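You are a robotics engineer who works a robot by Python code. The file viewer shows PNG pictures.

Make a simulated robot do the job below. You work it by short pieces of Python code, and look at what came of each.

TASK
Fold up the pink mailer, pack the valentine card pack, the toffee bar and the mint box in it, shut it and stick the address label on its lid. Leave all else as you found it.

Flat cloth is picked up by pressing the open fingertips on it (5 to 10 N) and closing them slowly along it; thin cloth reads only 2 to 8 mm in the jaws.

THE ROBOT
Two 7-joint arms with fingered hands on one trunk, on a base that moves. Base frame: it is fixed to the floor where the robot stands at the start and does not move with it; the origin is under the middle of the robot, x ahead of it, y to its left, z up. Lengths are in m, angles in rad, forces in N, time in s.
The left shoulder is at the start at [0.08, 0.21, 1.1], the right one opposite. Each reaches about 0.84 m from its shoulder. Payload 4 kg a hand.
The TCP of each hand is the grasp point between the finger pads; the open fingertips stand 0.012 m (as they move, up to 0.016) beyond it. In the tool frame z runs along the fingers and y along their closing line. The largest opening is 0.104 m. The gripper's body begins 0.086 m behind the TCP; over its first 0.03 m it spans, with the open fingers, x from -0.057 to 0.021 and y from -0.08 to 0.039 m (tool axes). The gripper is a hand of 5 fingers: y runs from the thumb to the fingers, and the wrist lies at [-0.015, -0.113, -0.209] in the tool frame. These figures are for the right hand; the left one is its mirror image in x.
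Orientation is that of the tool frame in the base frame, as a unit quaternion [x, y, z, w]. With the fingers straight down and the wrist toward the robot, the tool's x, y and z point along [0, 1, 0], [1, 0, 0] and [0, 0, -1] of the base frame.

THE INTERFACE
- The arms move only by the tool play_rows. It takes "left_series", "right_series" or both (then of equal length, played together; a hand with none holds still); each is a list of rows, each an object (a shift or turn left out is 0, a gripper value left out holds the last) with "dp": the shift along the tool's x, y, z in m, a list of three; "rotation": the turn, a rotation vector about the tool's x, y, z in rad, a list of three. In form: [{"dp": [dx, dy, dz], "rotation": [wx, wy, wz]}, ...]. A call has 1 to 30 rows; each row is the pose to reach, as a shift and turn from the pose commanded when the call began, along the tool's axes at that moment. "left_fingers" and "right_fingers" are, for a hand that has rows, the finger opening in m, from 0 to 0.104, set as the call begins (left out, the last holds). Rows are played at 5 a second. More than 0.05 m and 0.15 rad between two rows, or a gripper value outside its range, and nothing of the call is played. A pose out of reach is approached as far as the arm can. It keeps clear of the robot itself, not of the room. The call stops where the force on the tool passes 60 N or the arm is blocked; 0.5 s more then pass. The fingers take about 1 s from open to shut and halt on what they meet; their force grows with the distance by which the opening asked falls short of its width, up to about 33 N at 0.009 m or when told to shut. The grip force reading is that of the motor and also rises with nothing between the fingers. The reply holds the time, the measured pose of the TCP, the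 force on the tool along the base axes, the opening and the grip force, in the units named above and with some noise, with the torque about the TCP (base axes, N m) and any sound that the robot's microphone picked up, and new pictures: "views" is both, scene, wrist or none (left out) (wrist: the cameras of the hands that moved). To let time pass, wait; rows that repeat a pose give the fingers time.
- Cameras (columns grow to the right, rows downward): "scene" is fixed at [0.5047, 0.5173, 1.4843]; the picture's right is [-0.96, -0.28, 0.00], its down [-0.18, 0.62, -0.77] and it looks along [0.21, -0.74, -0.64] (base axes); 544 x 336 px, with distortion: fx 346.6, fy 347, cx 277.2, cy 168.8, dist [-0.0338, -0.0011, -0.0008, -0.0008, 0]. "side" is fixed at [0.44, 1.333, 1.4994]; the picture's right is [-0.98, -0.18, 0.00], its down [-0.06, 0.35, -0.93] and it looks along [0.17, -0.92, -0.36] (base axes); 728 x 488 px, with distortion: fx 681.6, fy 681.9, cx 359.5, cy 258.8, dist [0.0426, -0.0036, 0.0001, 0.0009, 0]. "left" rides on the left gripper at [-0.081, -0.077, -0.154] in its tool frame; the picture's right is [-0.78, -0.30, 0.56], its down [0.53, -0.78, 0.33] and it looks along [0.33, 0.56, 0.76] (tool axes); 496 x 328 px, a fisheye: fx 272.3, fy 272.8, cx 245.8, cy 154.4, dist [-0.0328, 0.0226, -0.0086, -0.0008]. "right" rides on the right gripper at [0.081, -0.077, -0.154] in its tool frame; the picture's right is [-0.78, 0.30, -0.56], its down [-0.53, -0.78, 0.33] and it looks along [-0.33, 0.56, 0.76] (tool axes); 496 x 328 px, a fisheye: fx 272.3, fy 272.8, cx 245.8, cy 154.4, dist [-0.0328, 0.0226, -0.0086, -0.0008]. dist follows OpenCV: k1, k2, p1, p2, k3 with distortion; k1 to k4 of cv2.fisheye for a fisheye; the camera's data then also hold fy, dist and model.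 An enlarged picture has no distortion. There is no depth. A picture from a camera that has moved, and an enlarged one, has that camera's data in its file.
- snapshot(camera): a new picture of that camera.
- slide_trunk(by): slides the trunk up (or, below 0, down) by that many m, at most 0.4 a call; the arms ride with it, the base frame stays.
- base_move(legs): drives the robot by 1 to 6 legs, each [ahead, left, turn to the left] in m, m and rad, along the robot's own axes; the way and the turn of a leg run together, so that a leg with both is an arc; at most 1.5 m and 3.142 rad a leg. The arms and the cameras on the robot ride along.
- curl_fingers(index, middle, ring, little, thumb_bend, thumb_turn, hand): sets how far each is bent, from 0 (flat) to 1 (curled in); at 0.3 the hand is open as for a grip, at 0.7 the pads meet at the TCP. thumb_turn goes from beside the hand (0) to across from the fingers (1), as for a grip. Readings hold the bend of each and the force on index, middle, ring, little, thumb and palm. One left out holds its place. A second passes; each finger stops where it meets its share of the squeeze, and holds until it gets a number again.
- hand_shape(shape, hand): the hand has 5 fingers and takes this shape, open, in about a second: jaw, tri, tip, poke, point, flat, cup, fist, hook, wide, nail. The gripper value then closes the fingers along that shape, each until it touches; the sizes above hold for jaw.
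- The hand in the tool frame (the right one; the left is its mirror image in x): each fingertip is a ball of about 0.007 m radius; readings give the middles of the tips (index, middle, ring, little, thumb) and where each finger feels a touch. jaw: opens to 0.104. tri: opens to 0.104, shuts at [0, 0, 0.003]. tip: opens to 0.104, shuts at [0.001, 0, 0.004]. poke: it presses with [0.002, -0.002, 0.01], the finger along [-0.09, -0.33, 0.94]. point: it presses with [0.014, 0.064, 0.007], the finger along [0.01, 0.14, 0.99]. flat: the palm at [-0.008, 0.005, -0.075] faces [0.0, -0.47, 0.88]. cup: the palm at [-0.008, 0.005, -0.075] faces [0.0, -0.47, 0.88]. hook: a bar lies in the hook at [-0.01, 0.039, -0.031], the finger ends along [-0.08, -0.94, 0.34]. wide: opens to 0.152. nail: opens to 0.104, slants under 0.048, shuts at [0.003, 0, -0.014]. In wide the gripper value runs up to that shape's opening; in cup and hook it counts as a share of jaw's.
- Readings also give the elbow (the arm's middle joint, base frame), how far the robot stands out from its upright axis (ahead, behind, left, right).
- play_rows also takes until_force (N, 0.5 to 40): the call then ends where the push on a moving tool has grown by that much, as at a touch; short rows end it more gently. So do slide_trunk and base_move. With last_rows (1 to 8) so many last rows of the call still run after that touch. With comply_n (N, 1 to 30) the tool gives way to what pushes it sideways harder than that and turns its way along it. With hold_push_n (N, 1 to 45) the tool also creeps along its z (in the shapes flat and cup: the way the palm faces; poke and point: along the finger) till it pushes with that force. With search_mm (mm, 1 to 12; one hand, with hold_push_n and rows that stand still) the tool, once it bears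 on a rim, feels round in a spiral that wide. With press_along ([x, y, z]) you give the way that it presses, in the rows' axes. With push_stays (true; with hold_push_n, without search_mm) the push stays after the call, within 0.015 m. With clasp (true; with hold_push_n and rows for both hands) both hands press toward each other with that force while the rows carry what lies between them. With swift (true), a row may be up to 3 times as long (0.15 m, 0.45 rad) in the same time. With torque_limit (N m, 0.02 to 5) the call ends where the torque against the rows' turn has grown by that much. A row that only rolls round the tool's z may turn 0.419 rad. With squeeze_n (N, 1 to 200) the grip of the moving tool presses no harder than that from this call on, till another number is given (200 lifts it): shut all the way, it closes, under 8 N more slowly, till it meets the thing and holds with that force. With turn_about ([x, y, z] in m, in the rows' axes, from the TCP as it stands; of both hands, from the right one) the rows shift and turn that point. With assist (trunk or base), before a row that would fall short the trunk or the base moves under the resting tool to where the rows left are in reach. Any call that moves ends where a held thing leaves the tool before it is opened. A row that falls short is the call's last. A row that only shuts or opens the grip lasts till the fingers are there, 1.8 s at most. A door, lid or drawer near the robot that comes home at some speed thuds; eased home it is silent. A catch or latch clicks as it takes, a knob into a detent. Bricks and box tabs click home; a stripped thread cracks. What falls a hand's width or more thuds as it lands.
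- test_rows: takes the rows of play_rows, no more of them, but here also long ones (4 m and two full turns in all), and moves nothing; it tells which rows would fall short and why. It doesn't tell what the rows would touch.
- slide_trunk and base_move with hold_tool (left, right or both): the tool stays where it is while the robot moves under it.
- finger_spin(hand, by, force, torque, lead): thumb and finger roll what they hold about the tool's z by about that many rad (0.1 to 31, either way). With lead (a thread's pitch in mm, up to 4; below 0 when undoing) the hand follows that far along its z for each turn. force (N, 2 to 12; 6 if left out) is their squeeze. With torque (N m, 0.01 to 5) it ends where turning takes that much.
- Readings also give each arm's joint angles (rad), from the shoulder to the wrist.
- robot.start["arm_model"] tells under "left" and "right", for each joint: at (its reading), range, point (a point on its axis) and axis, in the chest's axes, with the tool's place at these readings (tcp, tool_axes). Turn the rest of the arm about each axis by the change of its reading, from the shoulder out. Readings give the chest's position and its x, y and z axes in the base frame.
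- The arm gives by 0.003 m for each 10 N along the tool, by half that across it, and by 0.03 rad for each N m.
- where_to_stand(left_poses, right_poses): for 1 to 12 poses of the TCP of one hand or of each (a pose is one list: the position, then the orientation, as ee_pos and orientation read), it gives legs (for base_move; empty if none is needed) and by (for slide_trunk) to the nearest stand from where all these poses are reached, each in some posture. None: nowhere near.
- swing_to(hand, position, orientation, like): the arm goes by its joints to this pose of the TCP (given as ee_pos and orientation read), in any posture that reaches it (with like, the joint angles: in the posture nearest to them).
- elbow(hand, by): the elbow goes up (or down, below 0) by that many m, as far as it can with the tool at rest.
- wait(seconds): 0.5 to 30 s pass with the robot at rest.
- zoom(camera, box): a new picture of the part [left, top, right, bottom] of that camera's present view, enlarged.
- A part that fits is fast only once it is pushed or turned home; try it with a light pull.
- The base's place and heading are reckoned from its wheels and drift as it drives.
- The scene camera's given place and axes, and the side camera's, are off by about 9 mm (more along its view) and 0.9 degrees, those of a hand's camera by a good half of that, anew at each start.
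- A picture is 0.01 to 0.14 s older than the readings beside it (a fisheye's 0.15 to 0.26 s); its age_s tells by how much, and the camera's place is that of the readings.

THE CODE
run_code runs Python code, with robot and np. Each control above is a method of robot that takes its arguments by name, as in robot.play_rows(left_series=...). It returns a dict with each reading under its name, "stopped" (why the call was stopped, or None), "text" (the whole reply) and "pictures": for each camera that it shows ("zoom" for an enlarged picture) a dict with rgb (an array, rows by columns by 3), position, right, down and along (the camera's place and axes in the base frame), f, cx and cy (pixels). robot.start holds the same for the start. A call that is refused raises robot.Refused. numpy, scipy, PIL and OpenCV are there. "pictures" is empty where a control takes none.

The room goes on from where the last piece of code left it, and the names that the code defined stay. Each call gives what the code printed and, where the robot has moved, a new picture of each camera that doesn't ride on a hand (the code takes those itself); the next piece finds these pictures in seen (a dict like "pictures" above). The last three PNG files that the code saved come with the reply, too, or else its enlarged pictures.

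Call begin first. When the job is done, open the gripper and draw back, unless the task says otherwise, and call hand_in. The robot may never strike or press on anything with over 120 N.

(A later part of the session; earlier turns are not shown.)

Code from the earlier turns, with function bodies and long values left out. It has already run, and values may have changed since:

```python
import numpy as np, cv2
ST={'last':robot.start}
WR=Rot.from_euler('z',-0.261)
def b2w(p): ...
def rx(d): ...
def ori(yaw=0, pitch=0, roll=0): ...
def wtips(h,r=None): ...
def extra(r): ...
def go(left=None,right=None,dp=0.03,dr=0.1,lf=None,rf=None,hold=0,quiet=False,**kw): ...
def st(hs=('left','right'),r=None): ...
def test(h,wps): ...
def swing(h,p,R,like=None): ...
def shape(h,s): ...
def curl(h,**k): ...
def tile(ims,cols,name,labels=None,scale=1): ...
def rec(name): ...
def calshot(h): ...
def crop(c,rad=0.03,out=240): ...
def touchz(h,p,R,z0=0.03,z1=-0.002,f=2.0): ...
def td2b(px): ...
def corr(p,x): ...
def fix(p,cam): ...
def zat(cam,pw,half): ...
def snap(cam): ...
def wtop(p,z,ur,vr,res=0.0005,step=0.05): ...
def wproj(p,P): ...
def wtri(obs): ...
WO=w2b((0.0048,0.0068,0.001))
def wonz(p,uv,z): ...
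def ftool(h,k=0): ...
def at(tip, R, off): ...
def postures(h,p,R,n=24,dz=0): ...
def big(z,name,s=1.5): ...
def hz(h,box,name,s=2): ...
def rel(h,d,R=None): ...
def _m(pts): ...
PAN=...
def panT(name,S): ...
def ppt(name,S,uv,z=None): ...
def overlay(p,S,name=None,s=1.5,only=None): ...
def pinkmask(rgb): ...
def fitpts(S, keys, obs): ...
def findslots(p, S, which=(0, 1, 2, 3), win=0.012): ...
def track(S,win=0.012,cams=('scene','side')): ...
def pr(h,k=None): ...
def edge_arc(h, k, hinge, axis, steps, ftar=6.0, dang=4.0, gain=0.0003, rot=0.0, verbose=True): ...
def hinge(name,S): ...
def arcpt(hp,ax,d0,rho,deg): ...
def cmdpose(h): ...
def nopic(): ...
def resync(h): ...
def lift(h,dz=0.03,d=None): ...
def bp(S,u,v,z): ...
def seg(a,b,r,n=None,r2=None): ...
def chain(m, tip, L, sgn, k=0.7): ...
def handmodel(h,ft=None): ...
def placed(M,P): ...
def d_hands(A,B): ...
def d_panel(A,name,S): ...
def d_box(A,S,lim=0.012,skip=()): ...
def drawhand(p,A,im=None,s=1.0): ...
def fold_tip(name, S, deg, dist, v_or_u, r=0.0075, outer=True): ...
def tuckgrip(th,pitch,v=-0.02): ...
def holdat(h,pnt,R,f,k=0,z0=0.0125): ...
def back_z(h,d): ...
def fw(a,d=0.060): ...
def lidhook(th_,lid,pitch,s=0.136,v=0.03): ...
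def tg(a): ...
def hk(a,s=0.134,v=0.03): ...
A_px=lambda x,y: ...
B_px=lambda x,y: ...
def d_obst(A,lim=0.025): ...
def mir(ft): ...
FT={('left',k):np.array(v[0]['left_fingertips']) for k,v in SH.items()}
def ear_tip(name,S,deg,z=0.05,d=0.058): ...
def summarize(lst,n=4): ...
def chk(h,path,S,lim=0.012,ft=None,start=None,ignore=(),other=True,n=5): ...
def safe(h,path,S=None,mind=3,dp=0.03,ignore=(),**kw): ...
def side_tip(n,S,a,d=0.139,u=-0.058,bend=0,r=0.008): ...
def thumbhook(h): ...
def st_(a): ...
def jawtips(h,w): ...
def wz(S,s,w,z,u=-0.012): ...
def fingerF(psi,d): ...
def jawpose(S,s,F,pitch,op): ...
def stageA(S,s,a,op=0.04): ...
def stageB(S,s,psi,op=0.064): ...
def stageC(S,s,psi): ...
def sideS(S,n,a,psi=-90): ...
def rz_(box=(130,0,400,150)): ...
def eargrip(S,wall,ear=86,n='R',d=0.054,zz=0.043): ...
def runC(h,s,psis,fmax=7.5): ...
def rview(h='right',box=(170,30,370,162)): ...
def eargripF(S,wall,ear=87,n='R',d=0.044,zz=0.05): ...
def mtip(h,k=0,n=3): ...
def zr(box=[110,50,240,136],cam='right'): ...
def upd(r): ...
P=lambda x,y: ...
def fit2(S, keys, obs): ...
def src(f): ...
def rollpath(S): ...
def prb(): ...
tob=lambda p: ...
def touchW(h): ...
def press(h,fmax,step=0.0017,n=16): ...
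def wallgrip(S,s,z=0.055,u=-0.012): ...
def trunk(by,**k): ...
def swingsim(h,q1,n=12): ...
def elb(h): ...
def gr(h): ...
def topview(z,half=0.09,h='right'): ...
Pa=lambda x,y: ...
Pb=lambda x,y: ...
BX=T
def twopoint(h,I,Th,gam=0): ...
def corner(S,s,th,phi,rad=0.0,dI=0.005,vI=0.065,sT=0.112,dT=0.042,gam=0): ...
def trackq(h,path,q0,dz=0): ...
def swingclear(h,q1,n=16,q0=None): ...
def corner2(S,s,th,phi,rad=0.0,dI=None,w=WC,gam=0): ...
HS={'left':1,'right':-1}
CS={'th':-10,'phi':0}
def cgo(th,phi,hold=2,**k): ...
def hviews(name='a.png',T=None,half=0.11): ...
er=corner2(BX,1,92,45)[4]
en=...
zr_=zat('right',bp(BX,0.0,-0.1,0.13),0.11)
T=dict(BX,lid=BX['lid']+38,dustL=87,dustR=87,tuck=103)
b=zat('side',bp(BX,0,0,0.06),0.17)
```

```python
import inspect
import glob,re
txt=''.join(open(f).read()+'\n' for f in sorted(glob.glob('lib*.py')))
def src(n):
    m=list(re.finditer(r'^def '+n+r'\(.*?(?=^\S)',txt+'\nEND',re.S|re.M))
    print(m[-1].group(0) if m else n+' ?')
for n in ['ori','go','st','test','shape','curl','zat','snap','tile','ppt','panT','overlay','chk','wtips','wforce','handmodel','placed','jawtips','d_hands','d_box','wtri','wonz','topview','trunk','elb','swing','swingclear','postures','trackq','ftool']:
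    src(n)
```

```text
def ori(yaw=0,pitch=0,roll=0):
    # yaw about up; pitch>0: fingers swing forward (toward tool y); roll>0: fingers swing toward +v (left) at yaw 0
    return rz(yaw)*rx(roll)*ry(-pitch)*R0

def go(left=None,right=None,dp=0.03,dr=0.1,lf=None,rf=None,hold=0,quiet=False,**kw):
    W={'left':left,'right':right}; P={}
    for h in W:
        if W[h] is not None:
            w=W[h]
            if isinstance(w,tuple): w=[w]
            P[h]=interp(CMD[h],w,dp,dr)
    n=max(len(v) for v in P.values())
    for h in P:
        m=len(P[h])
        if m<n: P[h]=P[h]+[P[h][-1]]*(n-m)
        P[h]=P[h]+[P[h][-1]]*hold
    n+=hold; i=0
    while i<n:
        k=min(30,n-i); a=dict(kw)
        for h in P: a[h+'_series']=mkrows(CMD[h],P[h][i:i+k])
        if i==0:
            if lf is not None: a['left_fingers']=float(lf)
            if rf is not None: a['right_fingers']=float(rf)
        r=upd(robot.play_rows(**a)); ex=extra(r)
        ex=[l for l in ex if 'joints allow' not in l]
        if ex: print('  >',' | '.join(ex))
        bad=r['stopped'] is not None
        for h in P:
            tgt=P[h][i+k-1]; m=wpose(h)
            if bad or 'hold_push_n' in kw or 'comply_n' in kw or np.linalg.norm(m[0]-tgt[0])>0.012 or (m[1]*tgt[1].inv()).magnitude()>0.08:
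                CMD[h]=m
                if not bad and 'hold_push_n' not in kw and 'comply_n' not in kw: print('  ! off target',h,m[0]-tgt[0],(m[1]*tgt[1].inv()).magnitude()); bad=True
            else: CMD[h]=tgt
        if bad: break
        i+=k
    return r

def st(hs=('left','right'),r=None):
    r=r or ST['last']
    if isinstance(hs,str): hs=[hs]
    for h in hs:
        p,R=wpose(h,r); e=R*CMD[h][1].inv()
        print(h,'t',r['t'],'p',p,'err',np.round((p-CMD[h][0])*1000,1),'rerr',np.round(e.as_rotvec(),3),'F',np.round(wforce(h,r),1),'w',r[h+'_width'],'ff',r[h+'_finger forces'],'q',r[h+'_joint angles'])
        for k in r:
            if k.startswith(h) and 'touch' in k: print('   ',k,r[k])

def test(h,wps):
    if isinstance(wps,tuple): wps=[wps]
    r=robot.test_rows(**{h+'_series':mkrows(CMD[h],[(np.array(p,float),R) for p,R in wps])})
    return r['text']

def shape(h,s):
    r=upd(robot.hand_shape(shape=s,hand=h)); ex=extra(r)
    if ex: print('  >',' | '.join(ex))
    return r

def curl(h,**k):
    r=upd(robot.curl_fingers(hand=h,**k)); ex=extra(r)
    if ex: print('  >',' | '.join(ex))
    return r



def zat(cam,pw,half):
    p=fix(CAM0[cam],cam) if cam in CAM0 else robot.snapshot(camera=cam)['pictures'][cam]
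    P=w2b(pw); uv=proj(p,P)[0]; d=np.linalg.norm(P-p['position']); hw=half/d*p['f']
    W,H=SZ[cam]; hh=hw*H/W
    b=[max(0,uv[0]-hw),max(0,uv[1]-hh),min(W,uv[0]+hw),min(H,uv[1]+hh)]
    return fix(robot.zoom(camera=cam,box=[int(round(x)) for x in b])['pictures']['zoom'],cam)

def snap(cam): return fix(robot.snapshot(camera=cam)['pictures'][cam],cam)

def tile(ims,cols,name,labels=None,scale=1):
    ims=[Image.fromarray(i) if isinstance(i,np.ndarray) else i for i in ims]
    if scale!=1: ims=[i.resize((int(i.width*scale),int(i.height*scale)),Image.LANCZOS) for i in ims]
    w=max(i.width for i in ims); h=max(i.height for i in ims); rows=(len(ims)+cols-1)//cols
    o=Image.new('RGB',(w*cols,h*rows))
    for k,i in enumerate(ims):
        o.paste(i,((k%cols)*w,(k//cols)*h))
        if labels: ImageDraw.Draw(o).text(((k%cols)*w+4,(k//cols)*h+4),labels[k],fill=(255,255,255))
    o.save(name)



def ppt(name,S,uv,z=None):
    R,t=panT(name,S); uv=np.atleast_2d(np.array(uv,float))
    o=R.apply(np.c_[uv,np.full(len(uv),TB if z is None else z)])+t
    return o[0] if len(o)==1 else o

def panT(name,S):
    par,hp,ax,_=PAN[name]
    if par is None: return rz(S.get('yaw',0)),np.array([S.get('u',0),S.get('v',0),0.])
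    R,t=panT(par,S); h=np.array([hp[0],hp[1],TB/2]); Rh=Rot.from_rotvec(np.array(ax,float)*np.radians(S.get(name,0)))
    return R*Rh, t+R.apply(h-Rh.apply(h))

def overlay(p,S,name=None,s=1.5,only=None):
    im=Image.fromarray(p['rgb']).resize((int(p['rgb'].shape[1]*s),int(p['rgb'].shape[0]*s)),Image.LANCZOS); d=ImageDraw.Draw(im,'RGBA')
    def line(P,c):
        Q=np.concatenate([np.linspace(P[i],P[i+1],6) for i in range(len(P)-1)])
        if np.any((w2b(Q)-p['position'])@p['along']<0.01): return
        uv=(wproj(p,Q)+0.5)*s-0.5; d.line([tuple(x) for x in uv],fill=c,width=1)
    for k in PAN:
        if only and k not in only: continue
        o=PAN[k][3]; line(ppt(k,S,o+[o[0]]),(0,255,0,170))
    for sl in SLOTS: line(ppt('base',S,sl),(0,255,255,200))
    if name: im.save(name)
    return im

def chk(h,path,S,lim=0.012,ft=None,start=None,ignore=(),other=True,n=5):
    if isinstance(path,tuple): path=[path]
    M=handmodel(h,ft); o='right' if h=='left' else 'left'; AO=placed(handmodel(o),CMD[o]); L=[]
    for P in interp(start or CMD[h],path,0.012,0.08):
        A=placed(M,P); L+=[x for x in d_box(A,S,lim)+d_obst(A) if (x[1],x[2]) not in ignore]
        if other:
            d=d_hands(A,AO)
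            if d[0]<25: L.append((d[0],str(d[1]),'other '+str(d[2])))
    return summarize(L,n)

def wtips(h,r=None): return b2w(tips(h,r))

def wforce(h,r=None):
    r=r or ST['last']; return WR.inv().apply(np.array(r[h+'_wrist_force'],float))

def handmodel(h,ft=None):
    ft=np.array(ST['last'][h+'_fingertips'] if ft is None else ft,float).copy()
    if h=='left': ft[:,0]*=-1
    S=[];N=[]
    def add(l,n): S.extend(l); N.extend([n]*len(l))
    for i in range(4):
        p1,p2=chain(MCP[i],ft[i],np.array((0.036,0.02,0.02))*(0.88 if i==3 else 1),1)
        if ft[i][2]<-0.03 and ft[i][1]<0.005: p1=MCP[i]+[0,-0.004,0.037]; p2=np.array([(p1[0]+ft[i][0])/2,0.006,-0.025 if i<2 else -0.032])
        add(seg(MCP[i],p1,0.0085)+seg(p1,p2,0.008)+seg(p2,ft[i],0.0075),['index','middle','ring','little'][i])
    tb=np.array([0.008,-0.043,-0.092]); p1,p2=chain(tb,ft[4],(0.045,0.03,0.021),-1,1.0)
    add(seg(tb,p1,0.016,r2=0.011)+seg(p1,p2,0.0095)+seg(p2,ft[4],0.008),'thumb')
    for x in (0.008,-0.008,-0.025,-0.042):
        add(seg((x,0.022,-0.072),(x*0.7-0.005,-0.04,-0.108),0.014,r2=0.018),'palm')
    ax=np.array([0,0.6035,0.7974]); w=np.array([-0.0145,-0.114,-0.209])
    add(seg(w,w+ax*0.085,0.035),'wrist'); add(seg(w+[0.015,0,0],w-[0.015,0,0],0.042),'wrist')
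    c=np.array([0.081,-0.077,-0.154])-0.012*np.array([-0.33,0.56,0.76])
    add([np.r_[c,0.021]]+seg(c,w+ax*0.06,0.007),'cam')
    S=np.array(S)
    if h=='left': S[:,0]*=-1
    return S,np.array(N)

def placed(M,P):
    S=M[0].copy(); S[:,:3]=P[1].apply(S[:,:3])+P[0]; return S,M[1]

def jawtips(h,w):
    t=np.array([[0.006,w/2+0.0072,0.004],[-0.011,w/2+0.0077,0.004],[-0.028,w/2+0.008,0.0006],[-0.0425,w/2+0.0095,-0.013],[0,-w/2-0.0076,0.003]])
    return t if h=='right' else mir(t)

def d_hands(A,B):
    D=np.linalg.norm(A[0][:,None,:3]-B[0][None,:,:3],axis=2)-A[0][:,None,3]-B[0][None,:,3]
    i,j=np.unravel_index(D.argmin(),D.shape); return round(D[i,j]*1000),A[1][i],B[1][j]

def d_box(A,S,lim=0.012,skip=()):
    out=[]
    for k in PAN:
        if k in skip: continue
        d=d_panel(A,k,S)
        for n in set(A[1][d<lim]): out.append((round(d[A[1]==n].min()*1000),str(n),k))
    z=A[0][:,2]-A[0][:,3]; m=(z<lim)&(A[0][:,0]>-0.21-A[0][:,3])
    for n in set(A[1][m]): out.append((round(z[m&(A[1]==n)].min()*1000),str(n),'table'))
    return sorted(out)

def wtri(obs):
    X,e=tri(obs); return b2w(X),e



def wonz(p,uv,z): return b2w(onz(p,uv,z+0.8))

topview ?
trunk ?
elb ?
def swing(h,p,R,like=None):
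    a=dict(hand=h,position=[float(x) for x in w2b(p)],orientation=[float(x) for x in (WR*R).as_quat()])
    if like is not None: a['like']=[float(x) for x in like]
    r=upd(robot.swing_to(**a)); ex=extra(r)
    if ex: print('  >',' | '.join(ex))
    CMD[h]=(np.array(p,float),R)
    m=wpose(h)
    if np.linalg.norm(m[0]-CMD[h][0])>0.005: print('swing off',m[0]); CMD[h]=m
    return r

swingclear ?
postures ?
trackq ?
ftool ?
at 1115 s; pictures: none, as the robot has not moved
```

```python
S=dict(BX,u=-0.088,v=-0.005,yaw=-0.7,lid=BX['lid']+39,tuck=103,dustL=90,dustR=90)
a=zat('scene',[-0.08,0,0.08],0.22); b=zat('side',[-0.08,0,0.09],0.2)
overlay(a,S,'a.png',1.6); overlay(b,S,'b.png',1.6); big(a,'c.png',1.6)
print({k:(v[0],v[1],v[2],v[3]) for k,v in PAN.items()}); st()
```

```text
{'base': (None, None, None, [(-0.0762, -0.1172), (-0.0762, 0.1172), (0.0762, 0.1172), (0.0762, -0.1172)]), 'front': ('base', (-0.0762, 0), (0, 1, 0), [(-0.0762, -0.115), (-0.0762, 0.115), (-0.149, 0.115), (-0.149, -0.115)]), 'back': ('base', (0.0762, 0), (0, -1, 0), [(0.0762, -0.115), (0.0762, 0.115), (0.149, 0.115), (0.149, -0.115)]), 'lid': ('back', (0.149, 0), (0, -1, 0), [(0.149, -0.1053), (0.149, 0.1053), (0.298, 0.1053), (0.298, -0.1053)]), 'tuck': ('lid', (0.298, 0), (0, -1, 0), [(0.298, -0.102), (0.298, 0.102), (0.348, 0.102), (0.361, 0.096), (0.3657, 0.083), (0.3657, -0.083), (0.361, -0.096), (0.348, -0.102)]), 'earFL': ('front', (0, 0.1133), (1, 0, 0), [(-0.08, 0.1133), (-0.08, 0.1868), (-0.1315, 0.1868), (-0.145, 0.162), (-0.149, 0.1133)]), 'earBL': ('back', (0, 0.1133), (1, 0, 0), [(0.08, 0.1133), (0.08, 0.1868), (0.1315, 0.1868), (0.145, 0.162), (0.149, 0.1133)]), 'dustL': ('lid', (0, 0.1053), (1, 0, 0), [(0.152, 0.1053), (0.158, 0.128), (0.18, 0.15), (0.215, 0.17), (0.27, 0.17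), (0.292, 0.1053)]), 'outL': ('base', (0, 0.1172), (1, 0, 0), [(-0.078, 0.1172), (-0.078, 0.1905), (0.078, 0.1905), (0.078, 0.1172)]), 'topL': ('outL', (0, 0.1905), (1, 0, 0), [(-0.074, 0.1905), (-0.074, 0.197), (0.074, 0.197), (0.074, 0.1905)]), 'inL': ('topL', (0, 0.197), (1, 0, 0), [(-0.074, 0.197), (-0.0705, 0.2678), (0.0705, 0.2678), (0.074, 0.197)]), 'earFR': ('front', (0, -0.1133), (-1, 0, 0), [(-0.08, -0.1133), (-0.08, -0.1868), (-0.1315, -0.1868), (-0.145, -0.162), (-0.149, -0.1133)]), 'earBR': ('back', (0, -0.1133), (-1, 0, 0), [(0.08, -0.1133), (0.08, -0.1868), (0.1315, -0.1868), (0.145, -0.162), (0.149, -0.1133)]), 'dustR': ('lid', (0, -0.1053), (-1, 0, 0), [(0.152, -0.1053), (0.158, -0.128), (0.18, -0.15), (0.215, -0.17), (0.27, -0.17), (0.292, -0.1053)]), 'outR': ('base', (0, -0.1172), (-1, 0, 0), [(-0.078, -0.1172), (-0.078, -0.1905), (0.078, -0.1905), (0.078, -0.1172)]), 'topR': ('outR', (0, -0.1905), (-1, 0, 0), [(-0.074, -0.1905), (-0.074, -0.197), (0.074, -0.197), (0.074, -0.1905)]), 'inR': ('topR', (0, -0.197), (-1, 0, 0), [(-0.074, -0.197), (-0.0705, -0.2678), (0.0705, -0.2678), (0.074, -0.197)])}
left t 1115.3 p [-0.0969  0.0969  0.1688] err [ 0.7 -0.4  1. ] rerr [-0.003  0.002  0.003] F [ 0.1  0.1 -0.8] w 0.0723 ff [0.0, 0.1, 0.0, 0.0, 0.1, 0.0] q [0.82, 0.489, -1.021, 0.81, 1.895, -1.93, -1.979]
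right t 1115.3 p [-0.1154 -0.1374  0.189 ] err [ 0.1 -0.4 -0.4] rerr [-0.002 -0.002  0.002] F [-0.7  0.  -1. ] w 0.0711 ff [0.1, 0.0, 0.0, 0.0, 0.0, 0.1] q [0.981, 0.483, -1.129, 0.942, 1.911, -1.979, -1.904]
at 1115 s; pictures: a.png, b.png, c.png
```

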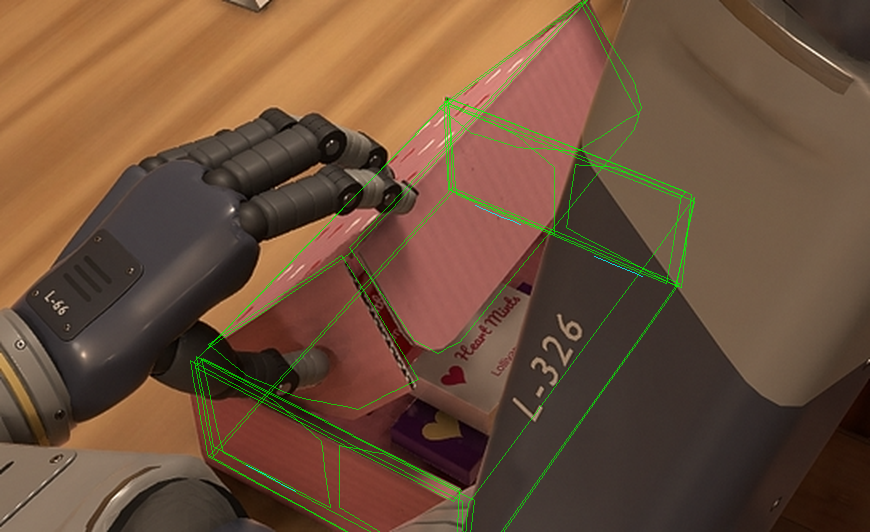

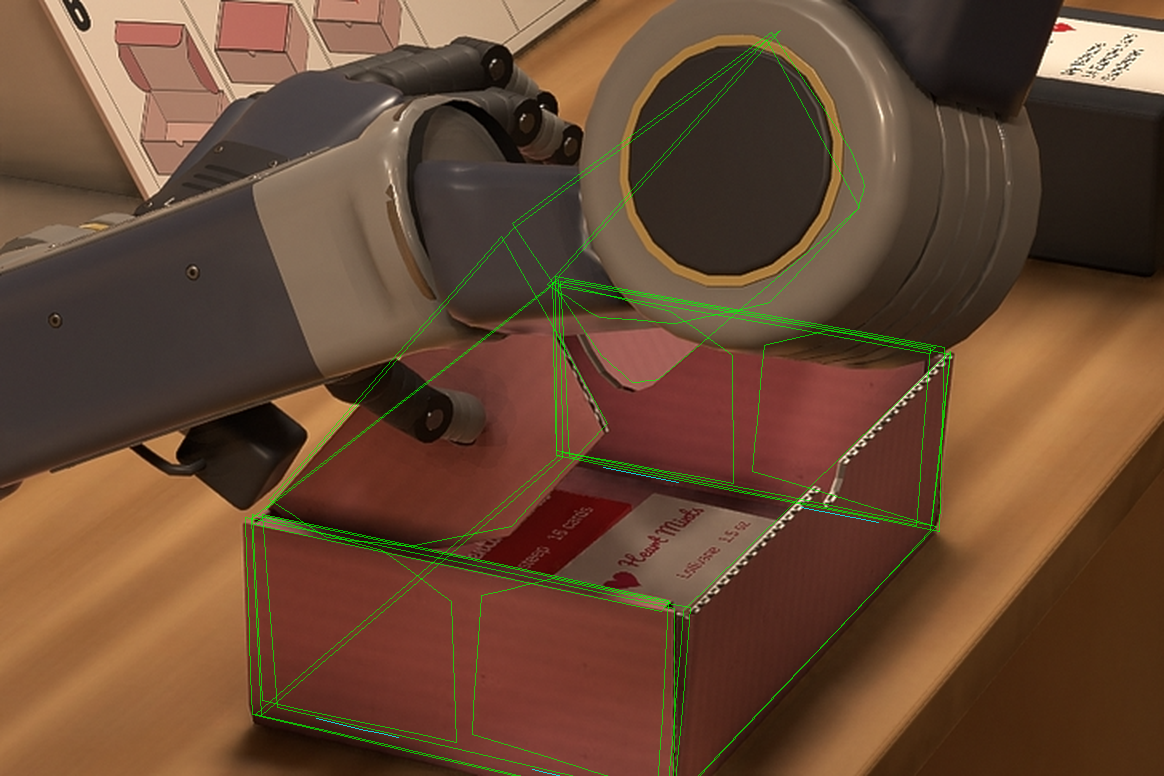

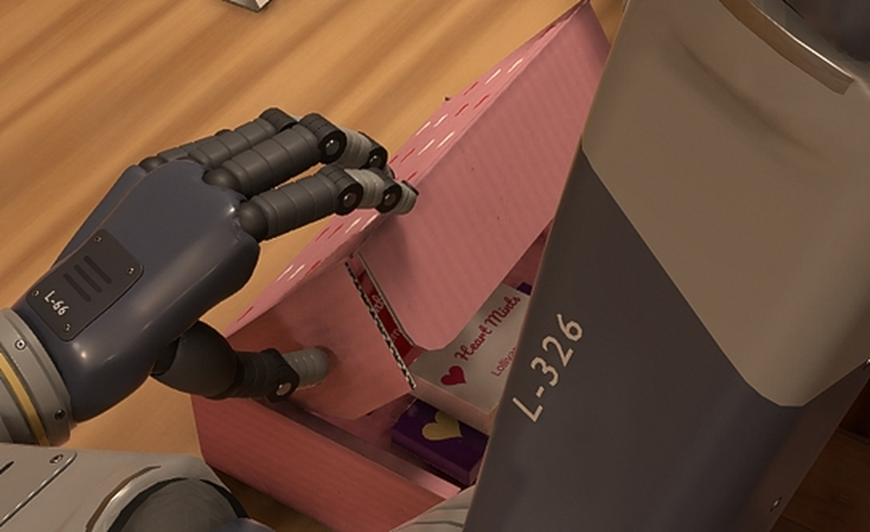

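```python
BX.update(u=-0.088,v=-0.005,yaw=-0.7,tuck=103,dustL=90,dustR=90)
def SB(phi,tau=None): return dict(BX,lid=BX['lid']+phi,tuck=BX['tuck'] if tau is None else tau)
S=SB(39)
pR=[rel('right',[0,-0.02,0.03]),(np.array([-0.17,-0.15,0.24]),ori(75,50)),(np.array([-0.19,-0.10,0.22]),ori(40,45))]
print(test('right',pR)); print(chk('right',pR,S,lim=0.03))
RL=ori(-90,45); ftL=jawtips('left',0.104)
IL=ppt('lid',S,(0.149+0.133,0.055),z=-0.007-0.012)
pL=[rel('left',[0.005,0.005,0.02]),at(IL+[0,0,0.015],RL,ftL[0]),at(IL,RL,ftL[0])]
print(IL,test('left',pL)); print(chk('left',pL,S,lim=0.03,ft=ftL))
print(FT.keys() if isinstance(FT,dict) else FT)
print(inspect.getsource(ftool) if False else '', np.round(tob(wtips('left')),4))
```

```text
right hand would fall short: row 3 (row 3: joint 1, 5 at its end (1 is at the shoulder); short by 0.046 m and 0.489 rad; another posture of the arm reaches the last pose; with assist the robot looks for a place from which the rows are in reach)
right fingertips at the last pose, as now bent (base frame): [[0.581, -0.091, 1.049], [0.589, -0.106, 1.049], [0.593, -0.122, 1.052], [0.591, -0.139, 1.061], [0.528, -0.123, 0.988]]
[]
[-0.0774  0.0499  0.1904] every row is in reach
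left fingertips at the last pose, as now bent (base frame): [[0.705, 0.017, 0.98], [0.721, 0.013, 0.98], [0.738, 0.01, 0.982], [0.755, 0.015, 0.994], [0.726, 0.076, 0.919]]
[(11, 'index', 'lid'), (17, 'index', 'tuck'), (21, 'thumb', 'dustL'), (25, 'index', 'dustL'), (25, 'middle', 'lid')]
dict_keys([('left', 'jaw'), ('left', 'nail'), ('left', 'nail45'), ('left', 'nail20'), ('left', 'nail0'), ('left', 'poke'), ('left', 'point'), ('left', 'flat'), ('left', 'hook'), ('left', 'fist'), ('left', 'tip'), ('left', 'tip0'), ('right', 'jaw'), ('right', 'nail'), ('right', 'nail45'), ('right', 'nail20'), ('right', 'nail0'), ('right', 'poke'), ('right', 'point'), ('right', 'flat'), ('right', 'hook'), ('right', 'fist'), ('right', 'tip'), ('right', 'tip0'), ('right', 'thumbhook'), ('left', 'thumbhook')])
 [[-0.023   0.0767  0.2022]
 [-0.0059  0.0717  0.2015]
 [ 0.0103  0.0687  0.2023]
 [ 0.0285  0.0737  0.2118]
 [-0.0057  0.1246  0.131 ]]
at 1115 s; pictures: scene, side
```

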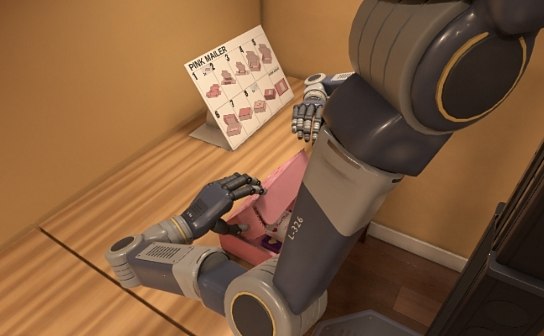

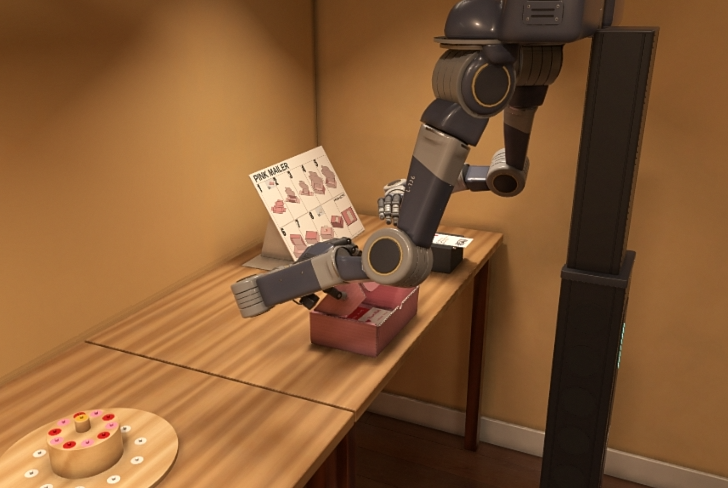

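```python
print(FT[('right','thumbhook')], FT[('right','nail45')], FT[('right','point')], FT[('right','poke')])
th=np.array(FT[('right','thumbhook')])[4]
S=SB(42); 
def reach(h,path):
    t=test(h,path); return 'ok' if t.startswith('every') else re.sub(r'.*?\(row (\d+): (.*?)(\(1 is.*?\))?; short by ([\d.]+) m and ([\d.]+).*',r'r\1 \2 \4/\5',t.split('\n')[0])
for v in (-0.05,0.02):
  for yaw in (30,45,55,65):
    for pit in (15,30,45,60):
        R=ori(yaw,pit); P0=ppt('tuck',S,(0.358,v),z=0.0095)
        path=[rel('right',[0,-0.02,0.03]),at(P0+[-0.05,0,0.03],R,th),at(P0+[-0.025,0,-0.01],R,th),at(P0,R,th),at(P0+[-0.03,0,0.06],R,th)]
        print(v,yaw,pit,reach('right',path))
```

```text
[[ 0.0063 -0.0061 -0.0358]
 [-0.0092 -0.0041 -0.0478]
 [-0.0245 -0.0068 -0.0556]
 [-0.0359 -0.0084 -0.0628]
 [ 0.0012 -0.0298 -0.0143]] [[ 0.0009  0.0293 -0.0141]
 [-0.0091 -0.0046 -0.0461]
 [-0.0256 -0.007  -0.0544]
 [-0.036  -0.0079 -0.0618]
 [ 0.0011 -0.03   -0.0152]] [[ 0.0144  0.0634 -0.0004]
 [-0.0102 -0.0077 -0.0524]
 [-0.0247 -0.0096 -0.0561]
 [-0.0373 -0.0119 -0.0614]
 [ 0.0194  0.0328 -0.0272]] [[ 0.0023  0.0059  0.0043]
 [-0.009  -0.0025 -0.0459]
 [-0.0247 -0.0067 -0.0512]
 [-0.0379 -0.0085 -0.0567]
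 [ 0.0099  0.0013 -0.0395]]
-0.05 30 15 r2 the arm would meet the robot's body 0.007/0.07
-0.05 30 30 r5 the arm would meet the robot's body 0.011/0.0
-0.05 30 45 r2 joint 1, 3 at its end  0.055/0.559
-0.05 30 60 r2 joint 1, 3, 5 at its end  0.057/0.611
-0.05 45 15 ok
-0.05 45 30 ok
-0.05 45 45 r2 joint 1, 3 at its end  0.045/0.349
-0.05 45 60 r2 joint 1, 3, 5 at its end  0.046/0.384
-0.05 55 15 r2 joint 3 at its end  0.017/0.122
-0.05 55 30 r2 joint 1, 3 at its end  0.03/0.192
-0.05 55 45 r2 joint 1, 3 at its end  0.035/0.227
-0.05 55 60 r2 joint 1, 3 at its end  0.037/0.244
-0.05 65 15 ok
-0.05 65 30 r2 the arm would meet the robot's body 0.009/0.052
-0.05 65 45 r2 joint 1, 3 at its end  0.022/0.122
-0.05 65 60 r2 joint 1, 3 at its end  0.023/0.122
0.02 30 15 r2 the arm would meet the robot's body 0.036/0.262
0.02 30 30 r2 the arm would meet the robot's body 0.022/0.157
0.02 30 45 r2 the arm would meet the robot's body 0.004/0.035
0.02 30 60 ok
0.02 45 15 ok
0.02 45 30 r2 the arm would meet the robot's body 0.005/0.035
0.02 45 45 ok
0.02 45 60 r2 joint 1, 3 at its end  0.074/0.419
0.02 55 15 ok
0.02 55 30 r2 joint 3 at its end  0.047/0.227
0.02 55 45 r2 joint 1, 3 at its end  0.059/0.279
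0.02 55 60 ok
0.02 65 15 ok
0.02 65 30 ok
0.02 65 45 ok
0.02 65 60 ok
at 1115 s; pictures: scene, side
```

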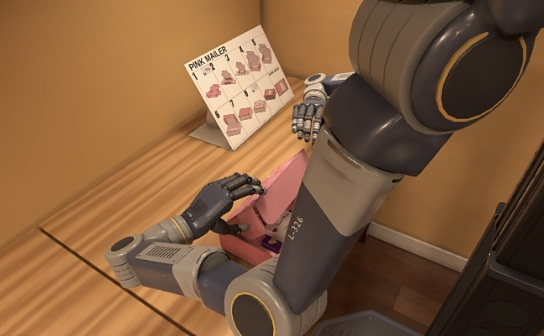

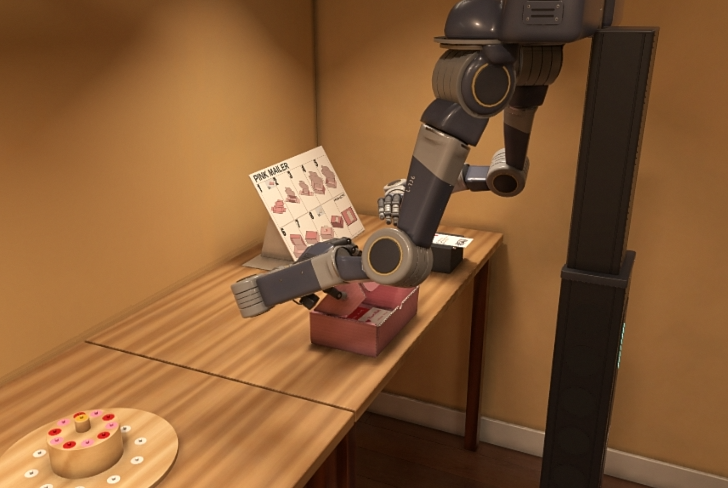

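```python
r=go(left=rel('left',[0.0,0.02,0.035]),right=rel('right',[0.01,-0.02,0.03]),dp=0.012,hold=3)
st()
print({k:v for k,v in ST['last'].items() if 'chest' in k or 'base' in k or 'trunk' in k or 'stands' in k or 'elbow' in k})
print(WR.as_euler('xyz',degrees=True),WO)
ref0={h:snap(h) for h in ('left','right')}; refs0=zat('side',[-0.08,0,0.2],0.25)
tile([ref0['left']['rgb'],ref0['right']['rgb']],2,'a.png',scale=1.4)
```

```text
left t 1116.8 p [-0.0981  0.1164  0.2037] err [-0.5 -0.9  0.9] rerr [-0.003  0.001  0.001] F [-0.2  0.3 -0.3] w 0.0723 ff [0.0, 0.1, 0.0, 0.0, 0.0, 0.0] q [0.934, 0.503, -1.059, 0.941, 1.929, -1.969, -1.861]
right t 1116.8 p [-0.1053 -0.157   0.2202] err [ 0.1 -0.1  0.8] rerr [-0.002 -0.001  0.   ] F [ 0.1  0.3 -0.4] w 0.0711 ff [0.1, 0.0, 0.0, 0.1, 0.1, 0.0] q [1.044, 0.585, -1.246, 0.993, 2.058, -1.962, -1.841]
{'left_elbow': [0.5567, 0.3241, 1.112], 'right_elbow': [0.3749, -0.3437, 1.1246], 'trunk travel left (down, up)': [-0.754, 0.086], 'stands out': [0.492, 0.27, 0.394, 0.424], 'chest position': [0.3331, 0.0429, 1.3792], 'chest axes': [[0.9653, -0.2613, -0.0021], [0.2613, 0.9653, 0.0001], [0.002, -0.0007, 1.0]]}
[  0.       0.     -14.9542] [ 0.7634 -0.0627  0.801 ]
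at 1117 s; pictures: scene, side, a.png
```

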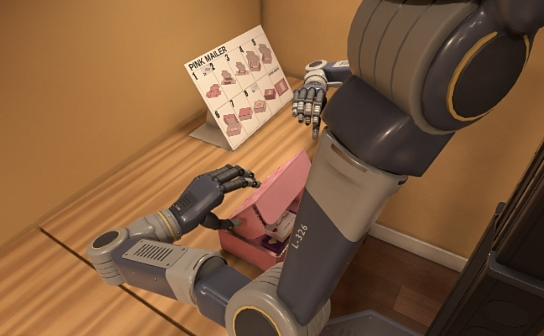

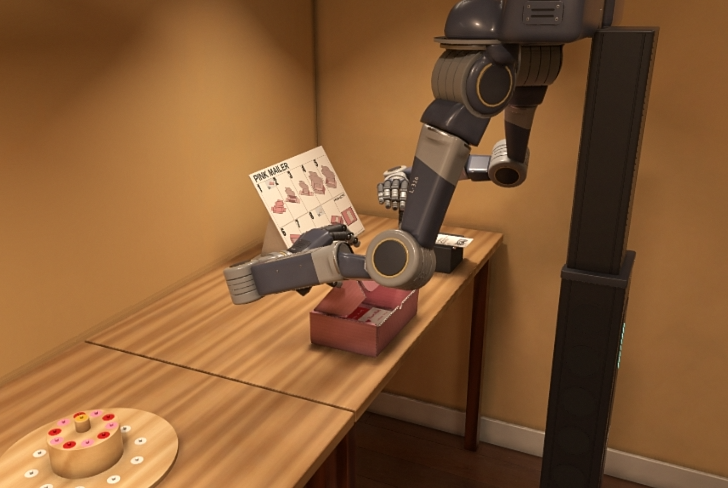

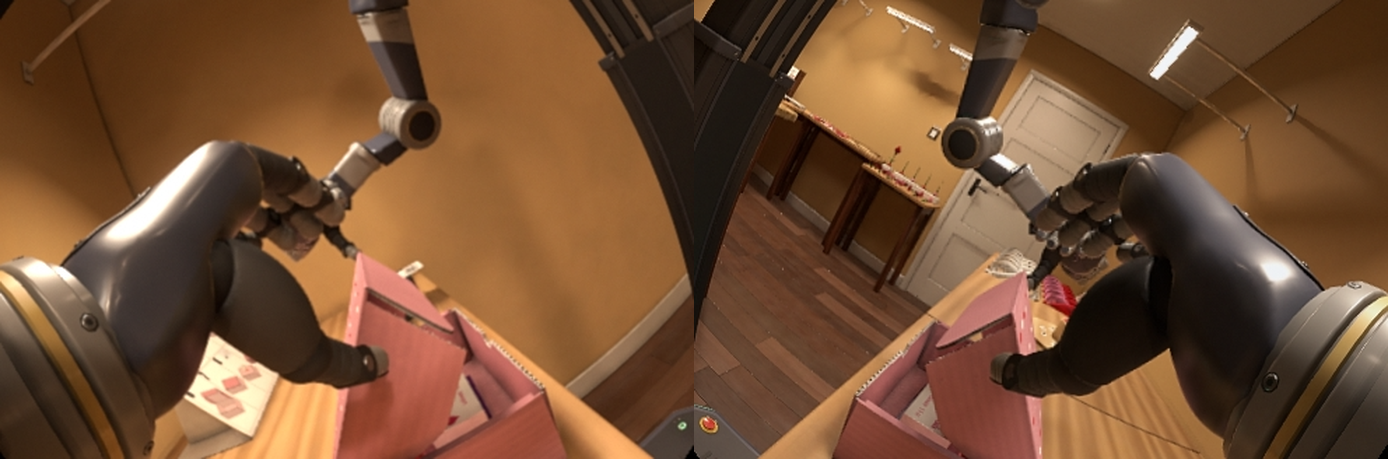

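```python
S=SB(39)
pL=(np.array([-0.085,0.125,0.225]),ori(-85,45)); pR=(np.array([-0.11,-0.165,0.225]),ori(85,45))
print(reach('left',pL),reach('right',pR),chk('left',pL,S,lim=0.03),chk('right',pR,S,lim=0.03))
r=go(left=pL,right=pR,dp=0.012,dr=0.06,hold=4); st()
robot.wait(seconds=0.6)
ref0={h:snap(h) for h in ('left','right')}; refs0=zat('side',[-0.08,0,0.2],0.25)
r=upd(robot.base_move(legs=[[-0.16,0,0]],hold_tool='both')); print(extra(r), r['stopped']); st()
print(b2w(np.array(r['chest position'])))
robot.wait(seconds=0.6)
ref1={h:snap(h) for h in ('left','right')}; refs1=zat('side',[-0.08,0,0.2],0.25)
tile([ref0['left']['rgb'],ref0['right']['rgb'],ref1['left']['rgb'],ref1['right']['rgb']],2,'a.png',scale=1.4)
```

```text
ok ok [] []
left t 1119.3 p [-0.0849  0.1253  0.226 ] err [0.1 0.3 1. ] rerr [-0.001  0.005 -0.002] F [-0.2  0.6  0.5] w 0.0723 ff [0.0, 0.0, 0.0, 0.1, 0.1, 0.0] q [1.415, 0.206, -1.075, 1.443, 1.599, -1.829, -1.634]
right t 1119.3 p [-0.1116 -0.1655  0.2261] err [-1.6 -0.5  1.1] rerr [-0.     0.002  0.001] F [ 0.4 -0.1 -0.4] w 0.0711 ff [0.1, 0.0, 0.0, 0.0, 0.1, 0.0] q [1.77, 0.358, -1.524, 1.477, 1.773, -1.752, -1.67]
[] None
left t 1123.8 p [-0.0831  0.126   0.2259] err [1.9 1.  0.9] rerr [ 0.002  0.005 -0.004] F [-0.1 -0.4  0.2] w 0.0723 ff [0.0, 0.1, 0.1, 0.1, 0.1, 0.0] q [0.703, 0.74, -0.906, 0.784, 2.011, -1.546, -1.799]
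right t 1123.8 p [-0.1078 -0.1644  0.2253] err [2.2 0.6 0.3] rerr [-0.     0.003 -0.001] F [ 0.1  0.1 -0.2] w 0.0711 ff [0.0, 0.1, 0.0, 0.1, 0.0, 0.1] q [0.864, 0.75, -1.11, 0.869, 2.117, -1.538, -1.813]
[-0.6001 -0.0079  0.5765]
at 1124 s; pictures: scene, side, a.png
```

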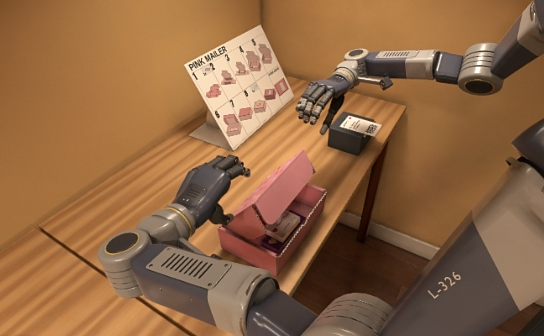

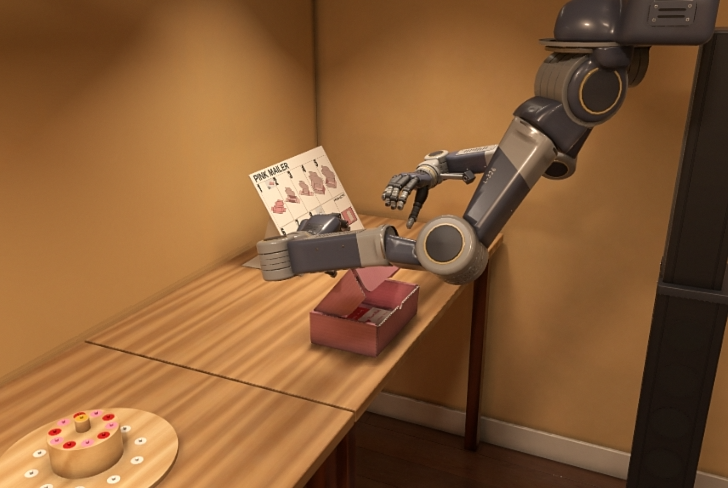

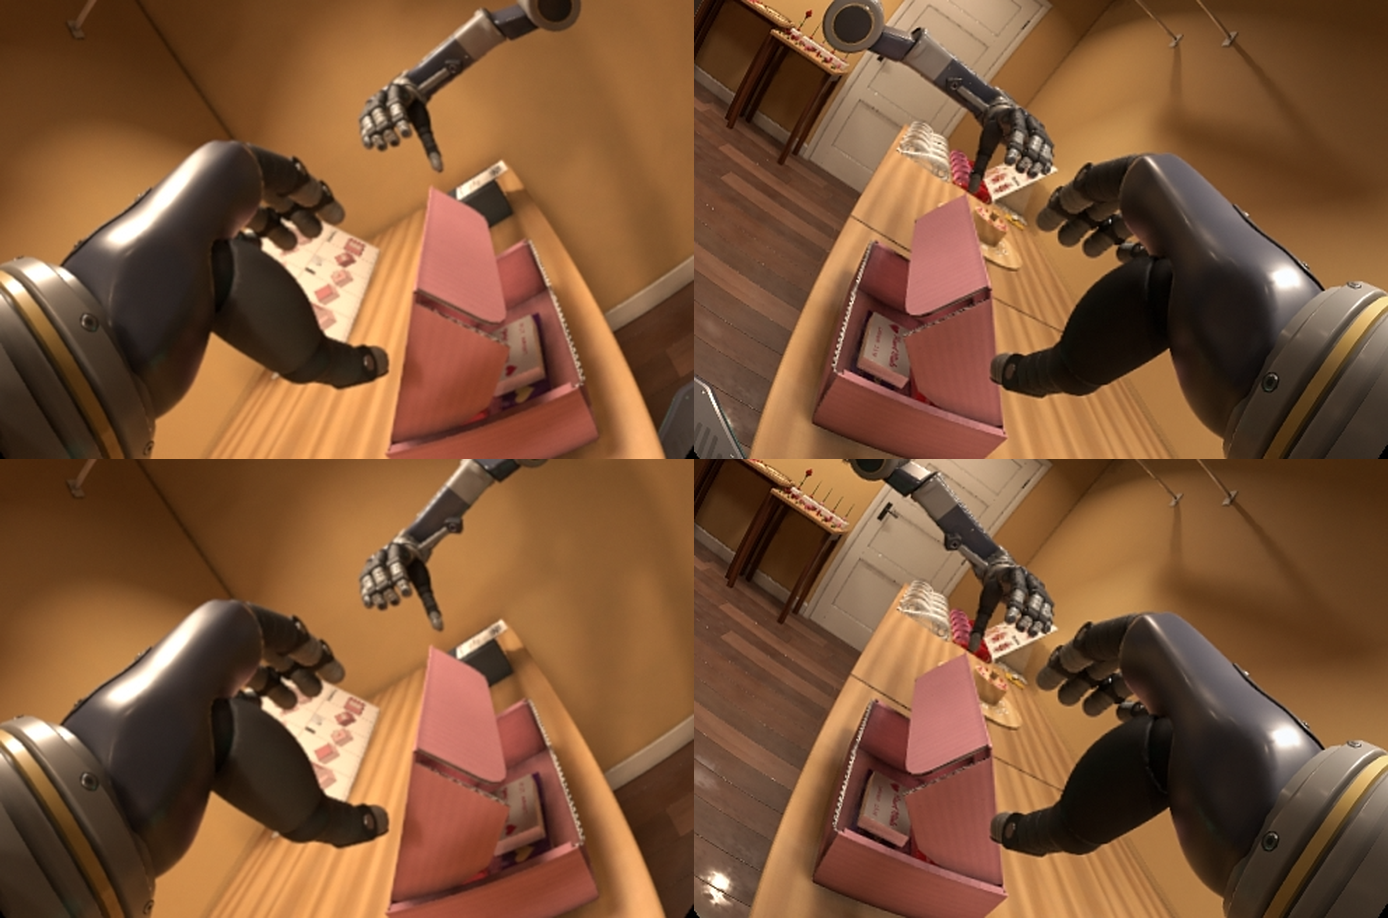

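```python
S=SB(39)
ims=[overlay(zat(h,bp(S,-0.01,HS[h]*0.1,0.11),0.15),S,None,1.3,only=['lid','tuck','dustL','dustR','front','outL','outR']) for h in ('left','right')]
tile(ims,2,'a.png')
S=SB(42)
for v in (-0.04,):
  for yaw in (0,15,30,45):
    for pit in (15,30,45,60):
        R=ori(yaw,pit); P0=ppt('tuck',S,(0.358,v),z=0.0095)
        path=[at(P0+[-0.07,-0.06,0.07],R,th),at(P0+[-0.025,0,-0.01],R,th),at(P0,R,th),at(P0+[-0.03,0,0.06],R,th)]
        print(v,yaw,pit,reach('right',path))
```

```text
-0.04 0 15 ok
-0.04 0 30 ok
-0.04 0 45 ok
-0.04 0 60 ok
-0.04 15 15 ok
-0.04 15 30 ok
-0.04 15 45 ok
-0.04 15 60 ok
-0.04 30 15 ok
-0.04 30 30 ok
-0.04 30 45 ok
-0.04 30 60 ok
-0.04 45 15 ok
-0.04 45 30 ok
-0.04 45 45 ok
-0.04 45 60 ok
at 1124 s; pictures: scene, side, a.png
```

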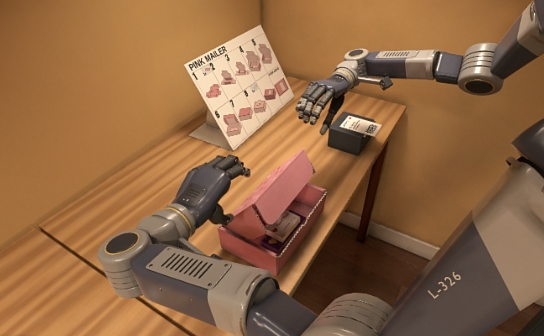

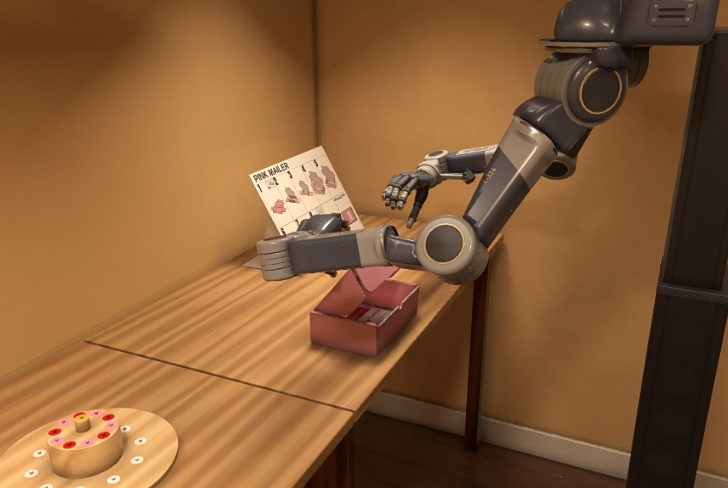

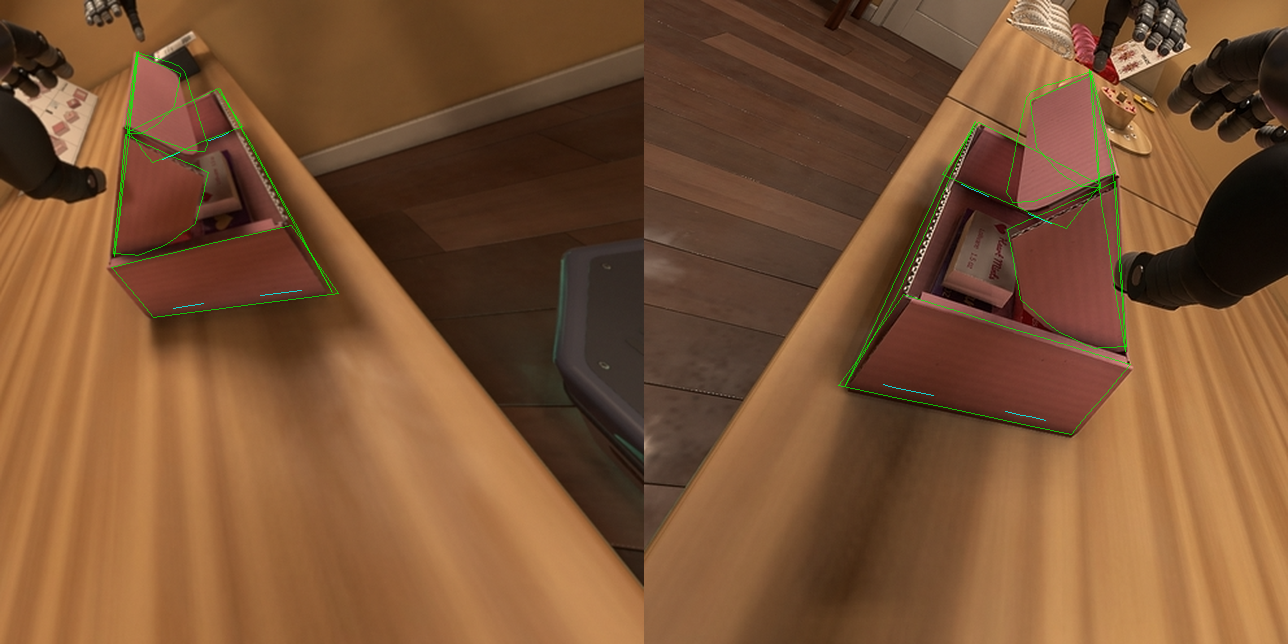

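```python
BX['tuck']=105; S=SB(39)
RR=ori(15,50); P0=ppt('tuck',SB(42),(0.358,-0.035),z=0.0095)
path=[(np.array([-0.19,-0.15,0.235]),ori(55,48)),at(P0+[-0.10,-0.02,0.04],RR,th)]
print(reach('right',path),chk('right',path,S,lim=0.03))
r=go(right=path,dp=0.025,dr=0.1,hold=2); 
print(thumbhook('right')); r=curl('right',index=0.2,middle=0.2,ring=0.2,little=0.2); r=upd(robot.wait(seconds=1.5))
print(np.array(r['right_fingertips'])); st('right')
th=np.array(r['right_fingertips'])[4]
path=[at(P0+[-0.04,0,-0.012],RR,th),at(P0+[0,0,-0.012],RR,th),at(P0,RR,th)]
print(reach('right',path),chk('right',path,SB(42),lim=0.03,n=10))
big(snap('right'),'a.png',1.6)
```

```text
ok []
[ 0.0004 -0.03   -0.0152]
[[ 0.0066  0.053   0.0009]
 [-0.0114  0.0631  0.0007]
 [-0.0275  0.0518 -0.0035]
 [-0.0403  0.0372 -0.0189]
 [ 0.0004 -0.03   -0.0152]]
right t 1135.4 p [-0.2061 -0.0536  0.183 ] err [ 0.7 -0.9 -1.1] rerr [-0.     0.006  0.003] F [-0.9 -0.2 -0.4] w 0.0699 ff [0.1, 0.1, 0.0, 0.0, 0.0, 0.0] q [1.459, -1.028, -0.394, 1.693, 1.354, -1.239, -2.41]
ok [(-8, 'index', 'tuck'), (-8, 'middle', 'lid'), (-8, 'ring', 'lid'), (-7, 'little', 'lid'), (-7, 'little', 'tuck'), (-7, 'middle', 'tuck'), (-7, 'ring', 'tuck'), (-6, 'index', 'lid'), (-4, 'thumb', 'tuck'), (10, 'palm', 'tuck')]
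at 1135 s; pictures: scene, side, a.png
```

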